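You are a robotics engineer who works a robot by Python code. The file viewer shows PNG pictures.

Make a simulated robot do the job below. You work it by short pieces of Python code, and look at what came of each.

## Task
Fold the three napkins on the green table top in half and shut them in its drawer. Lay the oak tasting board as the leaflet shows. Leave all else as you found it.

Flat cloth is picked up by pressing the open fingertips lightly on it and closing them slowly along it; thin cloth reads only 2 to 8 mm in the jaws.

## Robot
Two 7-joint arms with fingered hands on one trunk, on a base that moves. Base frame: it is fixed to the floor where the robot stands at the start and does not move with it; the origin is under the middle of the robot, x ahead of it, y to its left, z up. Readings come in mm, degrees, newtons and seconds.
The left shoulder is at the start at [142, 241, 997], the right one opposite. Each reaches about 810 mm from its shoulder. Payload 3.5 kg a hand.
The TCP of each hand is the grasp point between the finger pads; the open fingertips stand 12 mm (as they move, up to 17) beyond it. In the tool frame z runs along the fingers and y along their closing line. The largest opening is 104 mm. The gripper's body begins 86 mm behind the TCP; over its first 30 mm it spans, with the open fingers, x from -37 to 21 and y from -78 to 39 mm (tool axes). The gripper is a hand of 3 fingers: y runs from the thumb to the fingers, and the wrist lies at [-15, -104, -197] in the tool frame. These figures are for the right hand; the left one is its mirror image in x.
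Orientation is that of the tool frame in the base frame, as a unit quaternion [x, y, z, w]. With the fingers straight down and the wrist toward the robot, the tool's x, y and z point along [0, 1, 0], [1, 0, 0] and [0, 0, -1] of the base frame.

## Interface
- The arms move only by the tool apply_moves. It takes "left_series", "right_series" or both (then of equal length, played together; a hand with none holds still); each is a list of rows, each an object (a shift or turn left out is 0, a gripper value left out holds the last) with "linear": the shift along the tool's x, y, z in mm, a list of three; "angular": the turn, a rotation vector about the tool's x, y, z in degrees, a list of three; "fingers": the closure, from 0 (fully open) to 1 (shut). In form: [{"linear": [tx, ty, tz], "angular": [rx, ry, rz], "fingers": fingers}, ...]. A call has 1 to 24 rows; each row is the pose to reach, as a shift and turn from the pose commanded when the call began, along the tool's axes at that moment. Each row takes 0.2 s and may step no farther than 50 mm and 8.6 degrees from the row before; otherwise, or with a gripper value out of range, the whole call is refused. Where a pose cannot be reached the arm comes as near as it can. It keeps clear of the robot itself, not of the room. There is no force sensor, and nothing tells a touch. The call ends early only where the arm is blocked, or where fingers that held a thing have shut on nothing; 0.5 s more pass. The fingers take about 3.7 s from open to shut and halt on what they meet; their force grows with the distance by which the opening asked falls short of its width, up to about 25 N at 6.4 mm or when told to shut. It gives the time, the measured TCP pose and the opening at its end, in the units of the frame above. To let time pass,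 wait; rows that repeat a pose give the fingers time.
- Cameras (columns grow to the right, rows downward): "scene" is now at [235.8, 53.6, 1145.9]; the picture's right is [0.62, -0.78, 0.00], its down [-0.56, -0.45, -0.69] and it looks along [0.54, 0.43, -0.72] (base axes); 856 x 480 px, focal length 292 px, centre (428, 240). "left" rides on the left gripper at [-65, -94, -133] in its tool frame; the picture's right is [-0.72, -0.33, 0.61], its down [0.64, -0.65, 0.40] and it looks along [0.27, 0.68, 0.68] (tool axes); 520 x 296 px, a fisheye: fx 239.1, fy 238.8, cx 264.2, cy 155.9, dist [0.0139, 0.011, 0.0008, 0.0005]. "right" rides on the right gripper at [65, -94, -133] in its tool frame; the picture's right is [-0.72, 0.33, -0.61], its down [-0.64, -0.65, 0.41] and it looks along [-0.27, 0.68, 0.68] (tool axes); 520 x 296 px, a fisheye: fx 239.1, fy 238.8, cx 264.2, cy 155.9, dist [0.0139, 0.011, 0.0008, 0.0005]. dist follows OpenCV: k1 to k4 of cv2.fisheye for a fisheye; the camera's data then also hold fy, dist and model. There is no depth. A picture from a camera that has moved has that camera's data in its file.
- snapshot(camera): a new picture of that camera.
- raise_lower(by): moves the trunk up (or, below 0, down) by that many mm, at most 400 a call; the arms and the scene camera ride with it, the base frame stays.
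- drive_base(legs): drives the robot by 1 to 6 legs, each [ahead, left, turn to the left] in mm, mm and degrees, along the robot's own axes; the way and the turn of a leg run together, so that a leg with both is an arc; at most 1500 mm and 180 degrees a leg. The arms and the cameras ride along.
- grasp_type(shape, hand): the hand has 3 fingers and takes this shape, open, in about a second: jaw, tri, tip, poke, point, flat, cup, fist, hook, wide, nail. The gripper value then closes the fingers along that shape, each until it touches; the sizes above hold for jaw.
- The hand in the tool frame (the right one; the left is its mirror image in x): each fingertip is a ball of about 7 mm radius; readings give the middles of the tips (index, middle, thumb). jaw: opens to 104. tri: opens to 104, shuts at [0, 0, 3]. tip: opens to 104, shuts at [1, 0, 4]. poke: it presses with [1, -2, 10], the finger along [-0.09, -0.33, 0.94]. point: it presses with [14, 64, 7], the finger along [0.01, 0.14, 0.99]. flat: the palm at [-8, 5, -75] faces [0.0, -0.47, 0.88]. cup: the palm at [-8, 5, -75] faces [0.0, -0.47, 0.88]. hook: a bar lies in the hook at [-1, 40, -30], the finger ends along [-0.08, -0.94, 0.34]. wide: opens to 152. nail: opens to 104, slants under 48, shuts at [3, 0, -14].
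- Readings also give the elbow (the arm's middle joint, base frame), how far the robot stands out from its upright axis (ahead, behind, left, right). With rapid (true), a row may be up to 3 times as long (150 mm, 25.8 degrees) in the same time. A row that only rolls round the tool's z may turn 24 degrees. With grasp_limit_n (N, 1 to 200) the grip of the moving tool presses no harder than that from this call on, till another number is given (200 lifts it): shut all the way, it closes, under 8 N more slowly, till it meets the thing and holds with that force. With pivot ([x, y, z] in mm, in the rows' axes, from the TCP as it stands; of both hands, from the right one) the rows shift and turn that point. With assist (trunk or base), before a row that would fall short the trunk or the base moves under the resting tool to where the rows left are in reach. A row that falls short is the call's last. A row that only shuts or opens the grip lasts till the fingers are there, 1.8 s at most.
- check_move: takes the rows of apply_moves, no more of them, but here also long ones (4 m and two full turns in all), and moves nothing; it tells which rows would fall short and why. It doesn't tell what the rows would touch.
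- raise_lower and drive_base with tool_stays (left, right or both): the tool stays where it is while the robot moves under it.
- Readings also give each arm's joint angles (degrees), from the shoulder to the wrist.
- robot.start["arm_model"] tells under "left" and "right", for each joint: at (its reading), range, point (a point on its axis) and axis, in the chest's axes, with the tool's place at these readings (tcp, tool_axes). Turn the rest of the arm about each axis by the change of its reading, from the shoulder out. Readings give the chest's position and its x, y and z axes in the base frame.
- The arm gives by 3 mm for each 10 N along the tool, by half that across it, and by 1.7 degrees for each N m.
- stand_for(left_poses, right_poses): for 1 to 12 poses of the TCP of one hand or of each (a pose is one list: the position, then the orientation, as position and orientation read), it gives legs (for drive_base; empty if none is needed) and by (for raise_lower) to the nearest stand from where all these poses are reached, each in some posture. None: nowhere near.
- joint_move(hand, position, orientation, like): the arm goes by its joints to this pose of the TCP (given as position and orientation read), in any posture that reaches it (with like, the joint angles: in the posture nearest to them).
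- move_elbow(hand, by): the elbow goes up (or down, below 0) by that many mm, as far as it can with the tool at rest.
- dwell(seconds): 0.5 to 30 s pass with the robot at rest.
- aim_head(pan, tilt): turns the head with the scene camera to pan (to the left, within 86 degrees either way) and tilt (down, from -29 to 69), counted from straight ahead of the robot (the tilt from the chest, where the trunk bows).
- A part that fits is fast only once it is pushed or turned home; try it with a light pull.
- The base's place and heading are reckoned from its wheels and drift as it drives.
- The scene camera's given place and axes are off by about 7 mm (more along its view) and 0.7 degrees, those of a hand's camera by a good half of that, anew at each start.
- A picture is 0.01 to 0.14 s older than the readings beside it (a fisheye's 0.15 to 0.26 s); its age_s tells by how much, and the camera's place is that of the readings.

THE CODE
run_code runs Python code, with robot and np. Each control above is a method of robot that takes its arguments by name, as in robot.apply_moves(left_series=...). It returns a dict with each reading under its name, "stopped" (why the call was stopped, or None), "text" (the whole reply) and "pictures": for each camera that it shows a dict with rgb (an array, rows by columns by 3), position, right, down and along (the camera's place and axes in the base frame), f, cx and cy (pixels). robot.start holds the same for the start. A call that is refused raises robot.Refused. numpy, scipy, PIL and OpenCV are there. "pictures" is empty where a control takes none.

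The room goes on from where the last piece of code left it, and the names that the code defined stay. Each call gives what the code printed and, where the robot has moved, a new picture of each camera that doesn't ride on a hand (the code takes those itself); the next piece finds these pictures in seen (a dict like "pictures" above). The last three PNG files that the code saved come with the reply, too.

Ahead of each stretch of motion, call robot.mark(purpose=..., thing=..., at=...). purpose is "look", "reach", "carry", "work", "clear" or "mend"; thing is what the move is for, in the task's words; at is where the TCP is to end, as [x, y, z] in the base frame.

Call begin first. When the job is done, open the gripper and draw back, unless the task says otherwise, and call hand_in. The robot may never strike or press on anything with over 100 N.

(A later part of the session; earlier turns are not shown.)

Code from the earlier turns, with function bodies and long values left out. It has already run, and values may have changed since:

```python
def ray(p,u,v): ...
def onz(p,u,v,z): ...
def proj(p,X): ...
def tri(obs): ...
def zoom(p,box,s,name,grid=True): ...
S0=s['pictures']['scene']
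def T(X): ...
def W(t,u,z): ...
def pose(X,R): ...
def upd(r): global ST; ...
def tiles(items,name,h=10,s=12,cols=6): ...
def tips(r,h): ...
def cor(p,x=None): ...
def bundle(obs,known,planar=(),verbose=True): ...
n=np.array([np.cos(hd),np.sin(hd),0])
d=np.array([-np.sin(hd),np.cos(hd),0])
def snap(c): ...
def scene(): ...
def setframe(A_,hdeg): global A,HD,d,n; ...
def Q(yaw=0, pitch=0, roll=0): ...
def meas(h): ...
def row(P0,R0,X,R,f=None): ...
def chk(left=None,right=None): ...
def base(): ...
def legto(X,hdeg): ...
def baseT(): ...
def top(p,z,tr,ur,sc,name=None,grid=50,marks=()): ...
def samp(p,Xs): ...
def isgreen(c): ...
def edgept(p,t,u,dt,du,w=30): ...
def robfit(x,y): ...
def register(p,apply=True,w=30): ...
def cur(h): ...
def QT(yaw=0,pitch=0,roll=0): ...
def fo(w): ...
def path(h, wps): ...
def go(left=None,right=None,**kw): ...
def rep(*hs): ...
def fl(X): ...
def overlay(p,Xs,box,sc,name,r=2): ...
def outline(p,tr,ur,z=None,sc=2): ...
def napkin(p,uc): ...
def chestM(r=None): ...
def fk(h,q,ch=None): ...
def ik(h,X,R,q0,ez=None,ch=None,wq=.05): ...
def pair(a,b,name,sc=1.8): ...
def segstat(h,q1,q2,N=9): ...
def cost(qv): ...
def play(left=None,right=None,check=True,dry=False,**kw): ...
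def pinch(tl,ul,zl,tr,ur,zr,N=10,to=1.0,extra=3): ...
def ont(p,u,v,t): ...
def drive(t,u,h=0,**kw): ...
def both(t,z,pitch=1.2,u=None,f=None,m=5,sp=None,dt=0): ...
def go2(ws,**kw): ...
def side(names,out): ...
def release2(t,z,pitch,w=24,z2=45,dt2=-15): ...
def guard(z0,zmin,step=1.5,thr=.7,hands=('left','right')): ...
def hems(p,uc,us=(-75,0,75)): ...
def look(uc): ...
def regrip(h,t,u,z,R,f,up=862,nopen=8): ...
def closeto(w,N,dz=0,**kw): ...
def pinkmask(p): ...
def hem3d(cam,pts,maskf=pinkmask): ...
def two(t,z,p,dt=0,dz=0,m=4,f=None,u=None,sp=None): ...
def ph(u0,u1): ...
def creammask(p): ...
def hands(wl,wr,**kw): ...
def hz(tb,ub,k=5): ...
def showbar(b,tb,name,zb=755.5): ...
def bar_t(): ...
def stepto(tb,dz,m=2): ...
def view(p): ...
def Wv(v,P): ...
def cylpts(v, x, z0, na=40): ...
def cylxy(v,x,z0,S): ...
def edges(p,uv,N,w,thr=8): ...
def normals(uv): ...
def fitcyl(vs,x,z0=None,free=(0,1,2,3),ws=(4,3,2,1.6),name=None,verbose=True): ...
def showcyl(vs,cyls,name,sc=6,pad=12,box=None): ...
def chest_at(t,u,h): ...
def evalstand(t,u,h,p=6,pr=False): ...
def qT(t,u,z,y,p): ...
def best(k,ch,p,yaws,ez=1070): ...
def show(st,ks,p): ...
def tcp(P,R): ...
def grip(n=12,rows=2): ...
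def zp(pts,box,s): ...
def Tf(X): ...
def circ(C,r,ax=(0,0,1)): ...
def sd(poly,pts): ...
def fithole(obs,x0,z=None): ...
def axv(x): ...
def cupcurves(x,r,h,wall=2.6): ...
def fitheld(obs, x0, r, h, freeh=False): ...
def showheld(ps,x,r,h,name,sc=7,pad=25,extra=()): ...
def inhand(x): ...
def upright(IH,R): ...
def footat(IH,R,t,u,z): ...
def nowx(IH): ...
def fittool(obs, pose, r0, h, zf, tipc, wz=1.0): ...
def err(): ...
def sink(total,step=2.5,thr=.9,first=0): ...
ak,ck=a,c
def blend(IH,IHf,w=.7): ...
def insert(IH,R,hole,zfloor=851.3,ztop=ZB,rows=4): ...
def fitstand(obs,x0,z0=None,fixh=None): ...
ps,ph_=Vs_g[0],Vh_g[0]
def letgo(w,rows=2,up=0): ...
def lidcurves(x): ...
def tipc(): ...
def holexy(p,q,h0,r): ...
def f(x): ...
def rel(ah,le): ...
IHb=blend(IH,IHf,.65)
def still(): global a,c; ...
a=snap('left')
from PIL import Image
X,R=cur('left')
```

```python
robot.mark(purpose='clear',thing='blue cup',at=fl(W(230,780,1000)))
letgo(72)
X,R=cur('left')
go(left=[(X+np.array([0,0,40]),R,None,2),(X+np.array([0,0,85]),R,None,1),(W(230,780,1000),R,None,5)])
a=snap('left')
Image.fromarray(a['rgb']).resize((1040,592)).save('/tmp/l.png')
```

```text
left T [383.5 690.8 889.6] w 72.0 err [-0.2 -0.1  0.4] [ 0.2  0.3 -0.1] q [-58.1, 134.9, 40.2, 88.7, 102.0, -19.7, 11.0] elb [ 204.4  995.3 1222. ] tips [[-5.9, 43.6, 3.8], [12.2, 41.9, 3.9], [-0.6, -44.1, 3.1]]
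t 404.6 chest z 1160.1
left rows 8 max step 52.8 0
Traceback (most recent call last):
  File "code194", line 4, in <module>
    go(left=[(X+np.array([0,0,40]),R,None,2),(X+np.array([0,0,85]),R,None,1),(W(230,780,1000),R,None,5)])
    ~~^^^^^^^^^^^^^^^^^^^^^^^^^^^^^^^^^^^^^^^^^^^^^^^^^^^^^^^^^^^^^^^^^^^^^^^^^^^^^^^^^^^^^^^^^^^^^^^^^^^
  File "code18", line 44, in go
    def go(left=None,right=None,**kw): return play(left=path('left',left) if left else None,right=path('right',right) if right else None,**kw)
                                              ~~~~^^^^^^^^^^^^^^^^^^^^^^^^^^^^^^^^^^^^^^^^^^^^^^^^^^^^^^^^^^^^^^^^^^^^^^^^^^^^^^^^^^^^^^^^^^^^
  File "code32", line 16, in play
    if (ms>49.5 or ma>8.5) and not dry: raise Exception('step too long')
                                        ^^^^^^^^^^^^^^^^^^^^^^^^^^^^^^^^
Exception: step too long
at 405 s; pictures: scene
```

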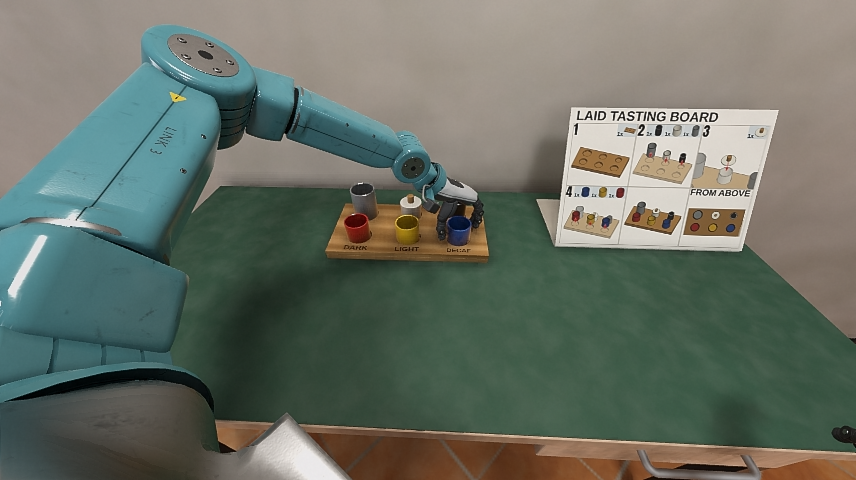

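```python
X,R=cur('left')
go(left=[(X+np.array([0,0,40]),R,None,2),(X+np.array([0,0,85]),R,None,1),(W(230,780,1000),R,None,7)])
a=snap('left')
Image.fromarray(a['rgb']).resize((1040,592)).save('/tmp/l.png')
```

```text
left T [ 229.6  779.8 1000.7] w 72.2 err [-0.4 -0.2  0.7] [ 0.1 -0.1 -0.1] q [-14.3, 105.2, 26.3, 133.9, 82.3, -46.5, 32.3] elb [ 116.5 1151.8 1230. ] tips [[-5.9, 43.6, 3.8], [11.8, 42.9, 3.8], [-0.6, -44.1, 3.1]]
t 407.0 chest z 1160.1
at 407 s; pictures: scene, l.png
```

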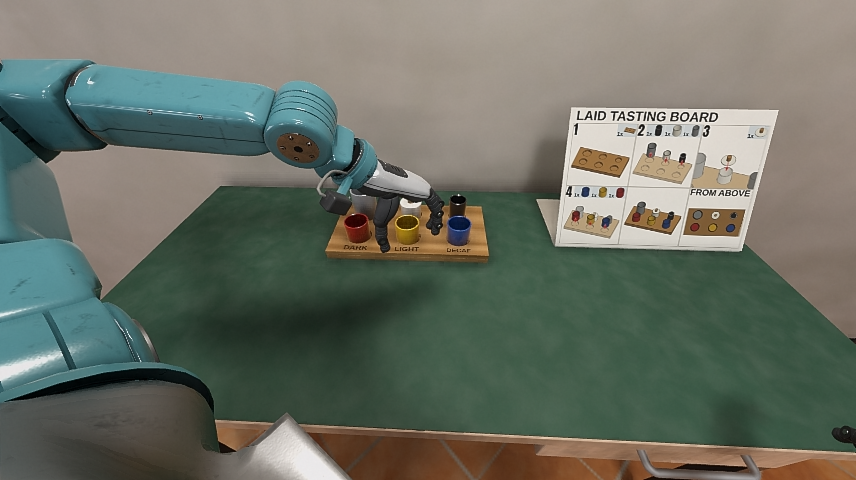

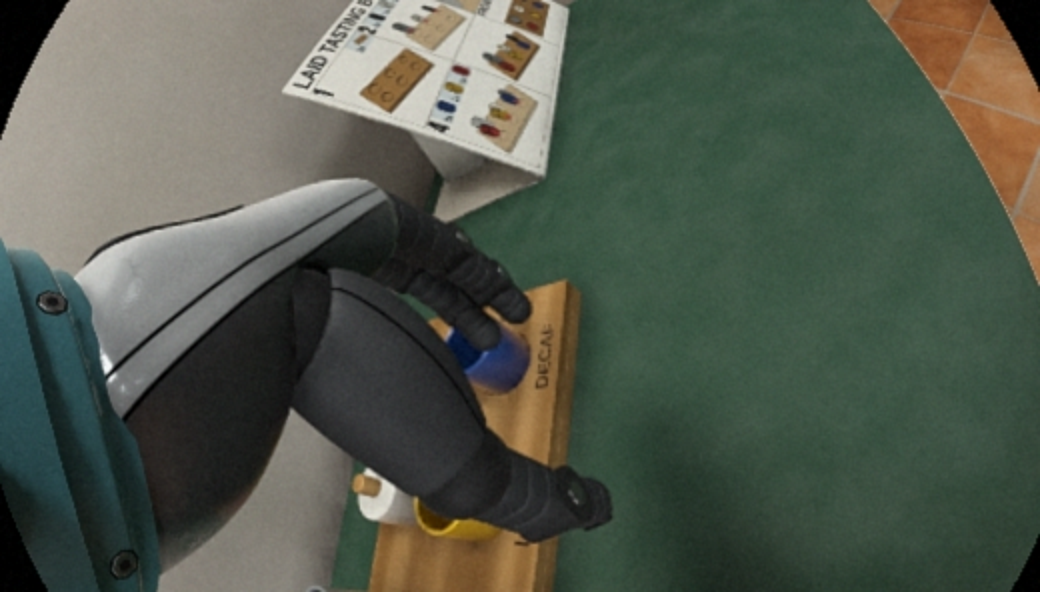

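```python
c=snap('scene'); b=snap('right')
im=Image.fromarray(c['rgb'])
A=im.crop((315,170,505,275)).resize((1140,630),Image.LANCZOS); A.save('/tmp/z1.png')
B=im.crop((545,100,790,258)).resize((1225,790),Image.LANCZOS); B.save('/tmp/z2.png')
Image.fromarray(b['rgb']).resize((1040,592),Image.LANCZOS).save('/tmp/z3.png')
```

```text
at 407 s; pictures: z1.png, z2.png, z3.png
```

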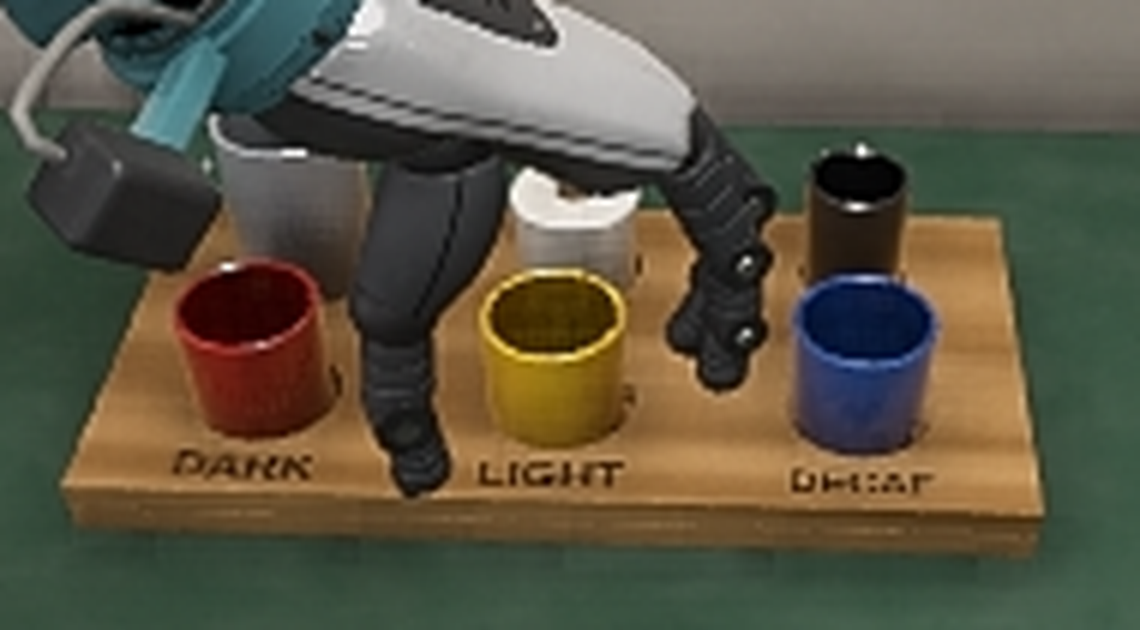

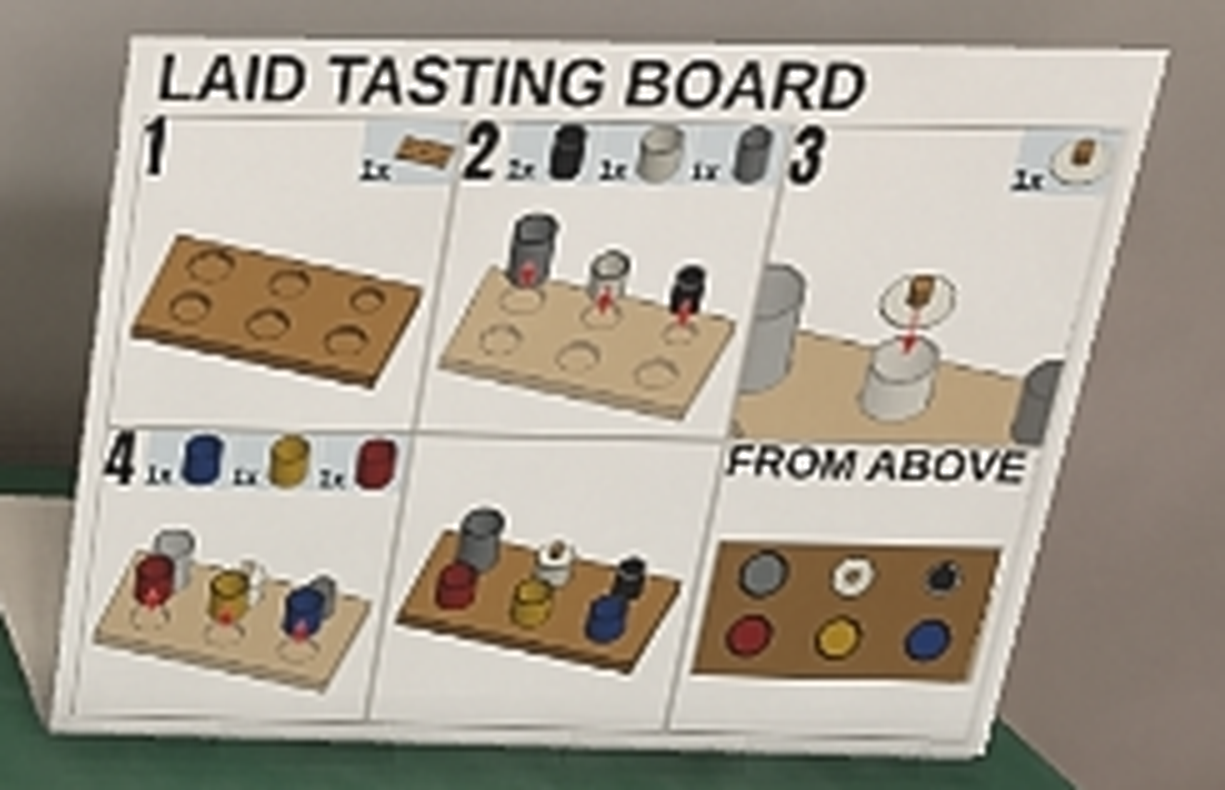

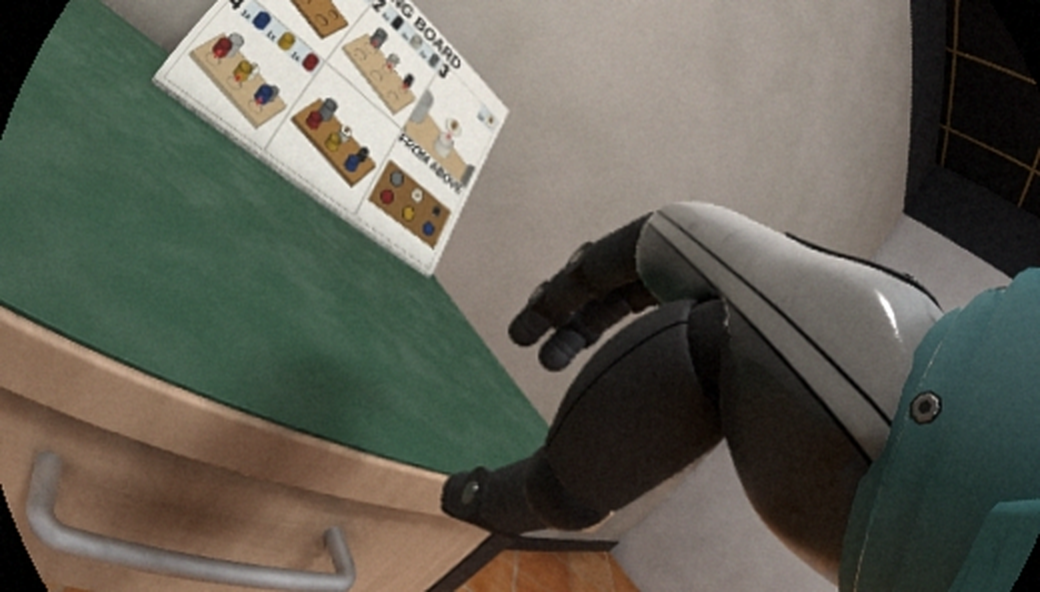

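```python
import glob,os
fs=sorted(glob.glob('/tmp/*.png'),key=os.path.getmtime); print([os.path.basename(f) for f in fs])
ims=[np.asarray(snap('scene')['rgb'],float) for i in range(4)]
m=Image.fromarray(np.mean(ims,0).astype('uint8'))
o=Image.new('RGB',(1400,700))
o.paste(m.crop((680,200,750,242)).resize((840,504),Image.BICUBIC),(0,0))
o.paste(m.crop((440,186,476,231)).resize((540,675),Image.BICUBIC),(850,0))
o.save('/tmp/z1.png')
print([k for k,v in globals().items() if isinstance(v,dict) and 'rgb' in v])
```

```text
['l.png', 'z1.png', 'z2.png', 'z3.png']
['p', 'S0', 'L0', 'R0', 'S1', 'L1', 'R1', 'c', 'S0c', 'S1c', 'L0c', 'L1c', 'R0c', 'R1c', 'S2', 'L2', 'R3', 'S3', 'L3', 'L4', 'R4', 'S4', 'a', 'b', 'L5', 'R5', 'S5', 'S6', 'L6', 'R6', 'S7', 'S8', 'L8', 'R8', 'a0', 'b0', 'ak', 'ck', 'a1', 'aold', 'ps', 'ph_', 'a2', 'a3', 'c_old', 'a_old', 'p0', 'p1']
at 407 s; pictures: z1.png
```

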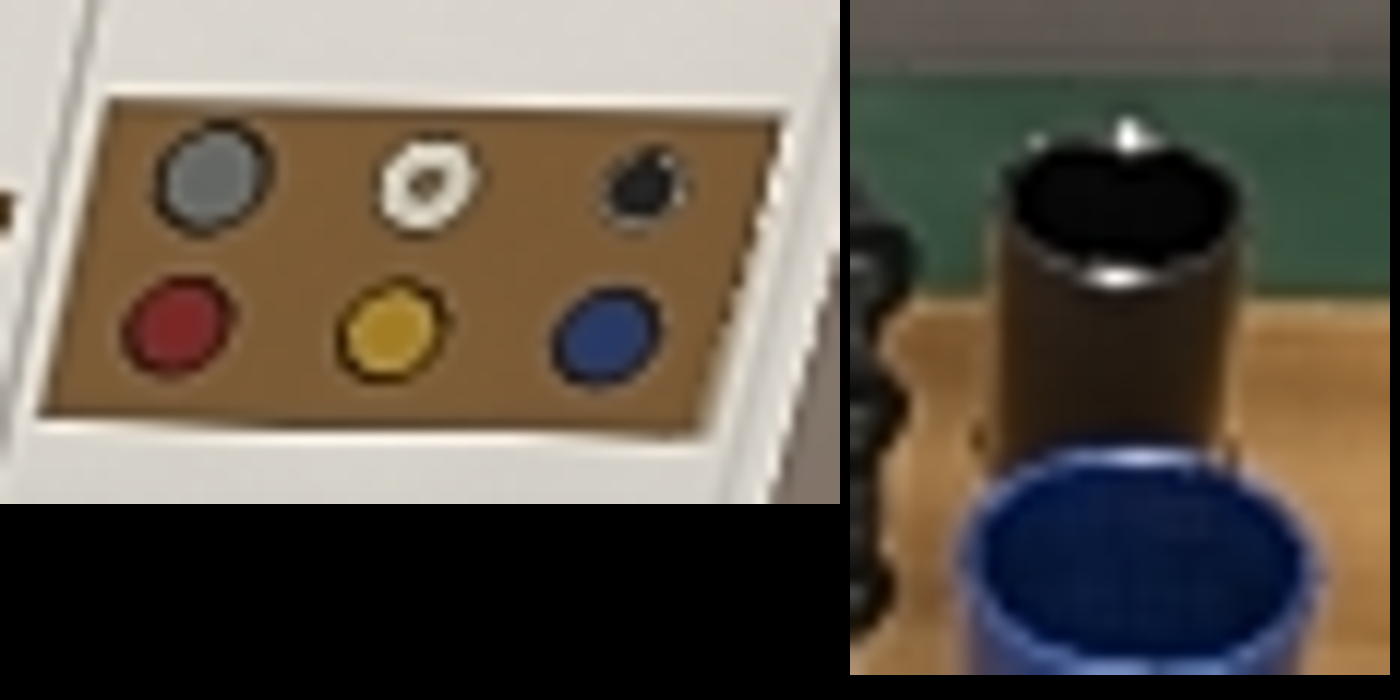

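```python
names=['S0','S1','S2','S3','S4','S5','S6','S7','S8','L0','L1','L2','L3','L4','L5','L6','L8','R0','R1','R3','R4','R5','R6','R8','a0','b0','ak','ck','a1','ps']
from PIL import ImageDraw
o=Image.new('RGB',(6*300,5*170))
for i,k in enumerate(names):
    t_=Image.fromarray(globals()[k]['rgb']).resize((300,170)); ImageDraw.Draw(t_).text((4,4),k,fill=(255,255,0)); o.paste(t_,((i%6)*300,(i//6)*170))
o.save('/tmp/z1.png')
```

```text
at 407 s; pictures: z1.png
```

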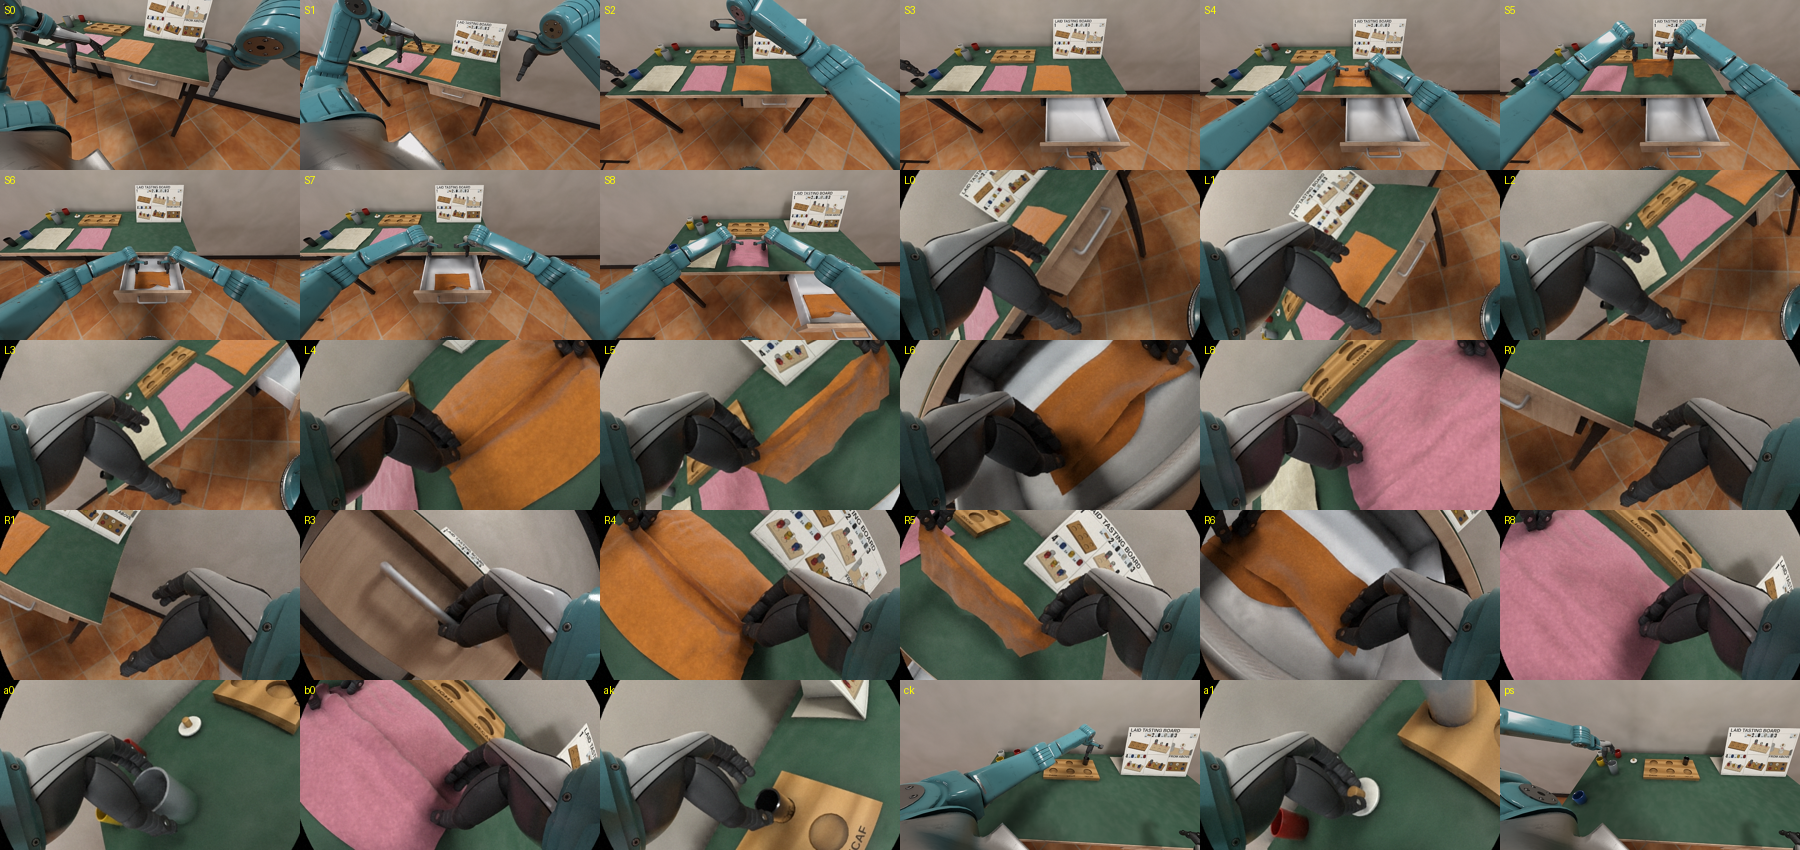

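```python
o=Image.new('RGB',(1500,1000))
o.paste(Image.fromarray(ak['rgb']).crop((245,170,345,270)).resize((500,500),Image.BICUBIC),(0,0))
o.paste(Image.fromarray(ps['rgb']).crop((755,220,835,270)).resize((800,500),Image.BICUBIC),(520,0))
o.paste(Image.fromarray(ck['rgb']).crop((755,220,835,270)).resize((750,470),Image.BICUBIC),(0,520))
o.paste(Image.fromarray(S0['rgb']).crop((515,75,595,125)).resize((750,470),Image.BICUBIC),(750,520))
o.save('/tmp/z1.png')
```

```text
at 407 s; pictures: z1.png
```

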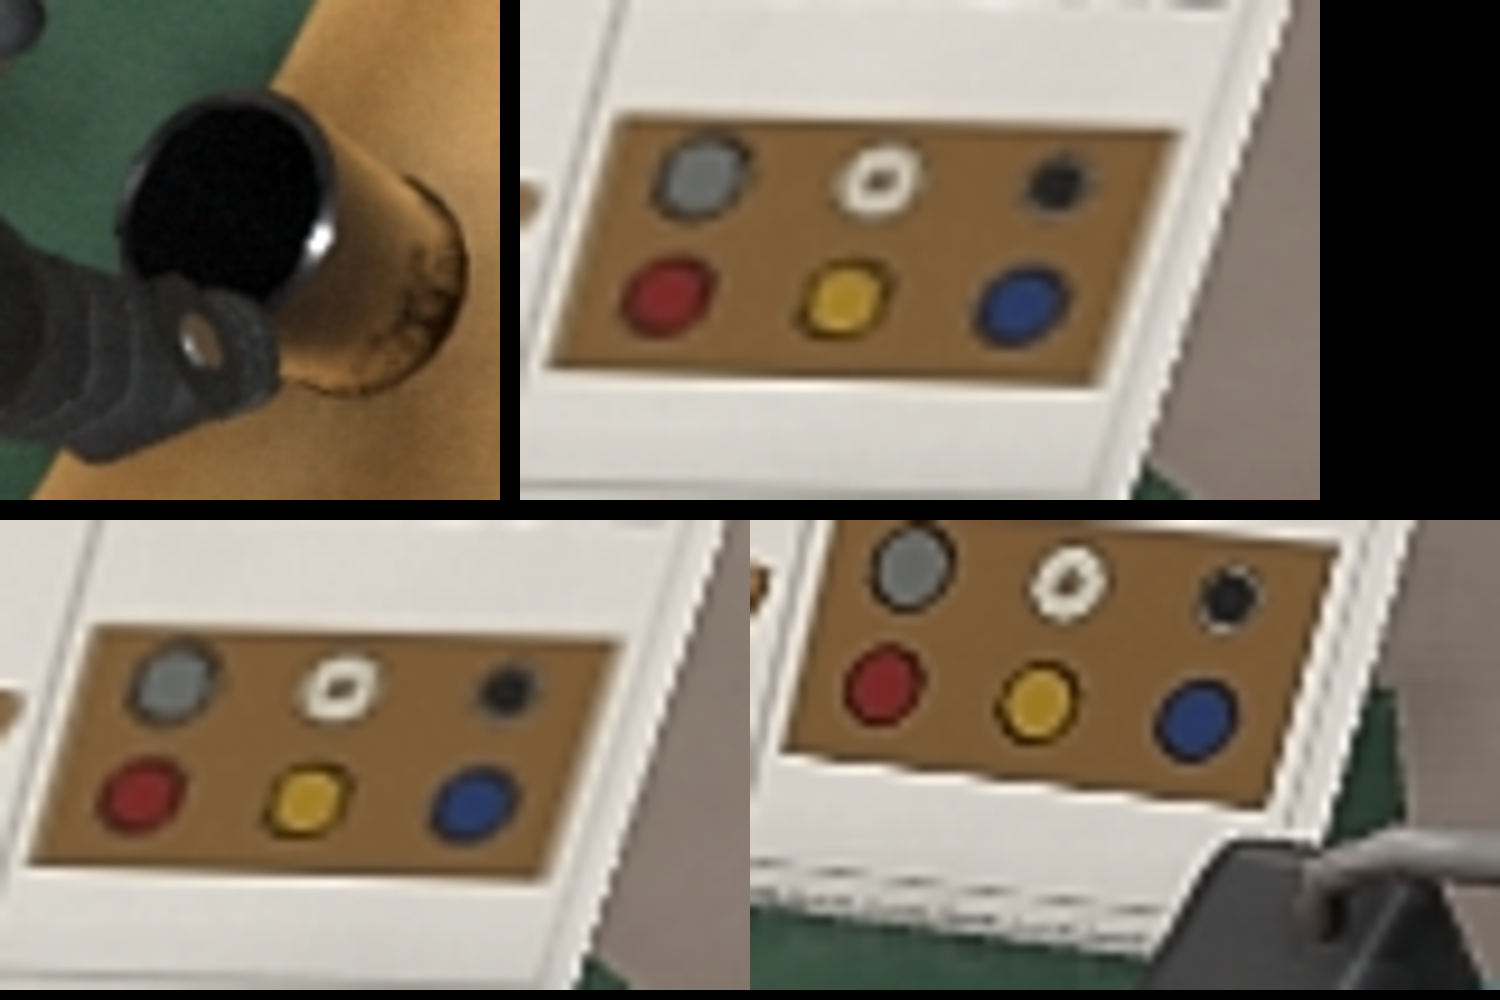

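Request:
hand_in()

```text
Handed in.
```

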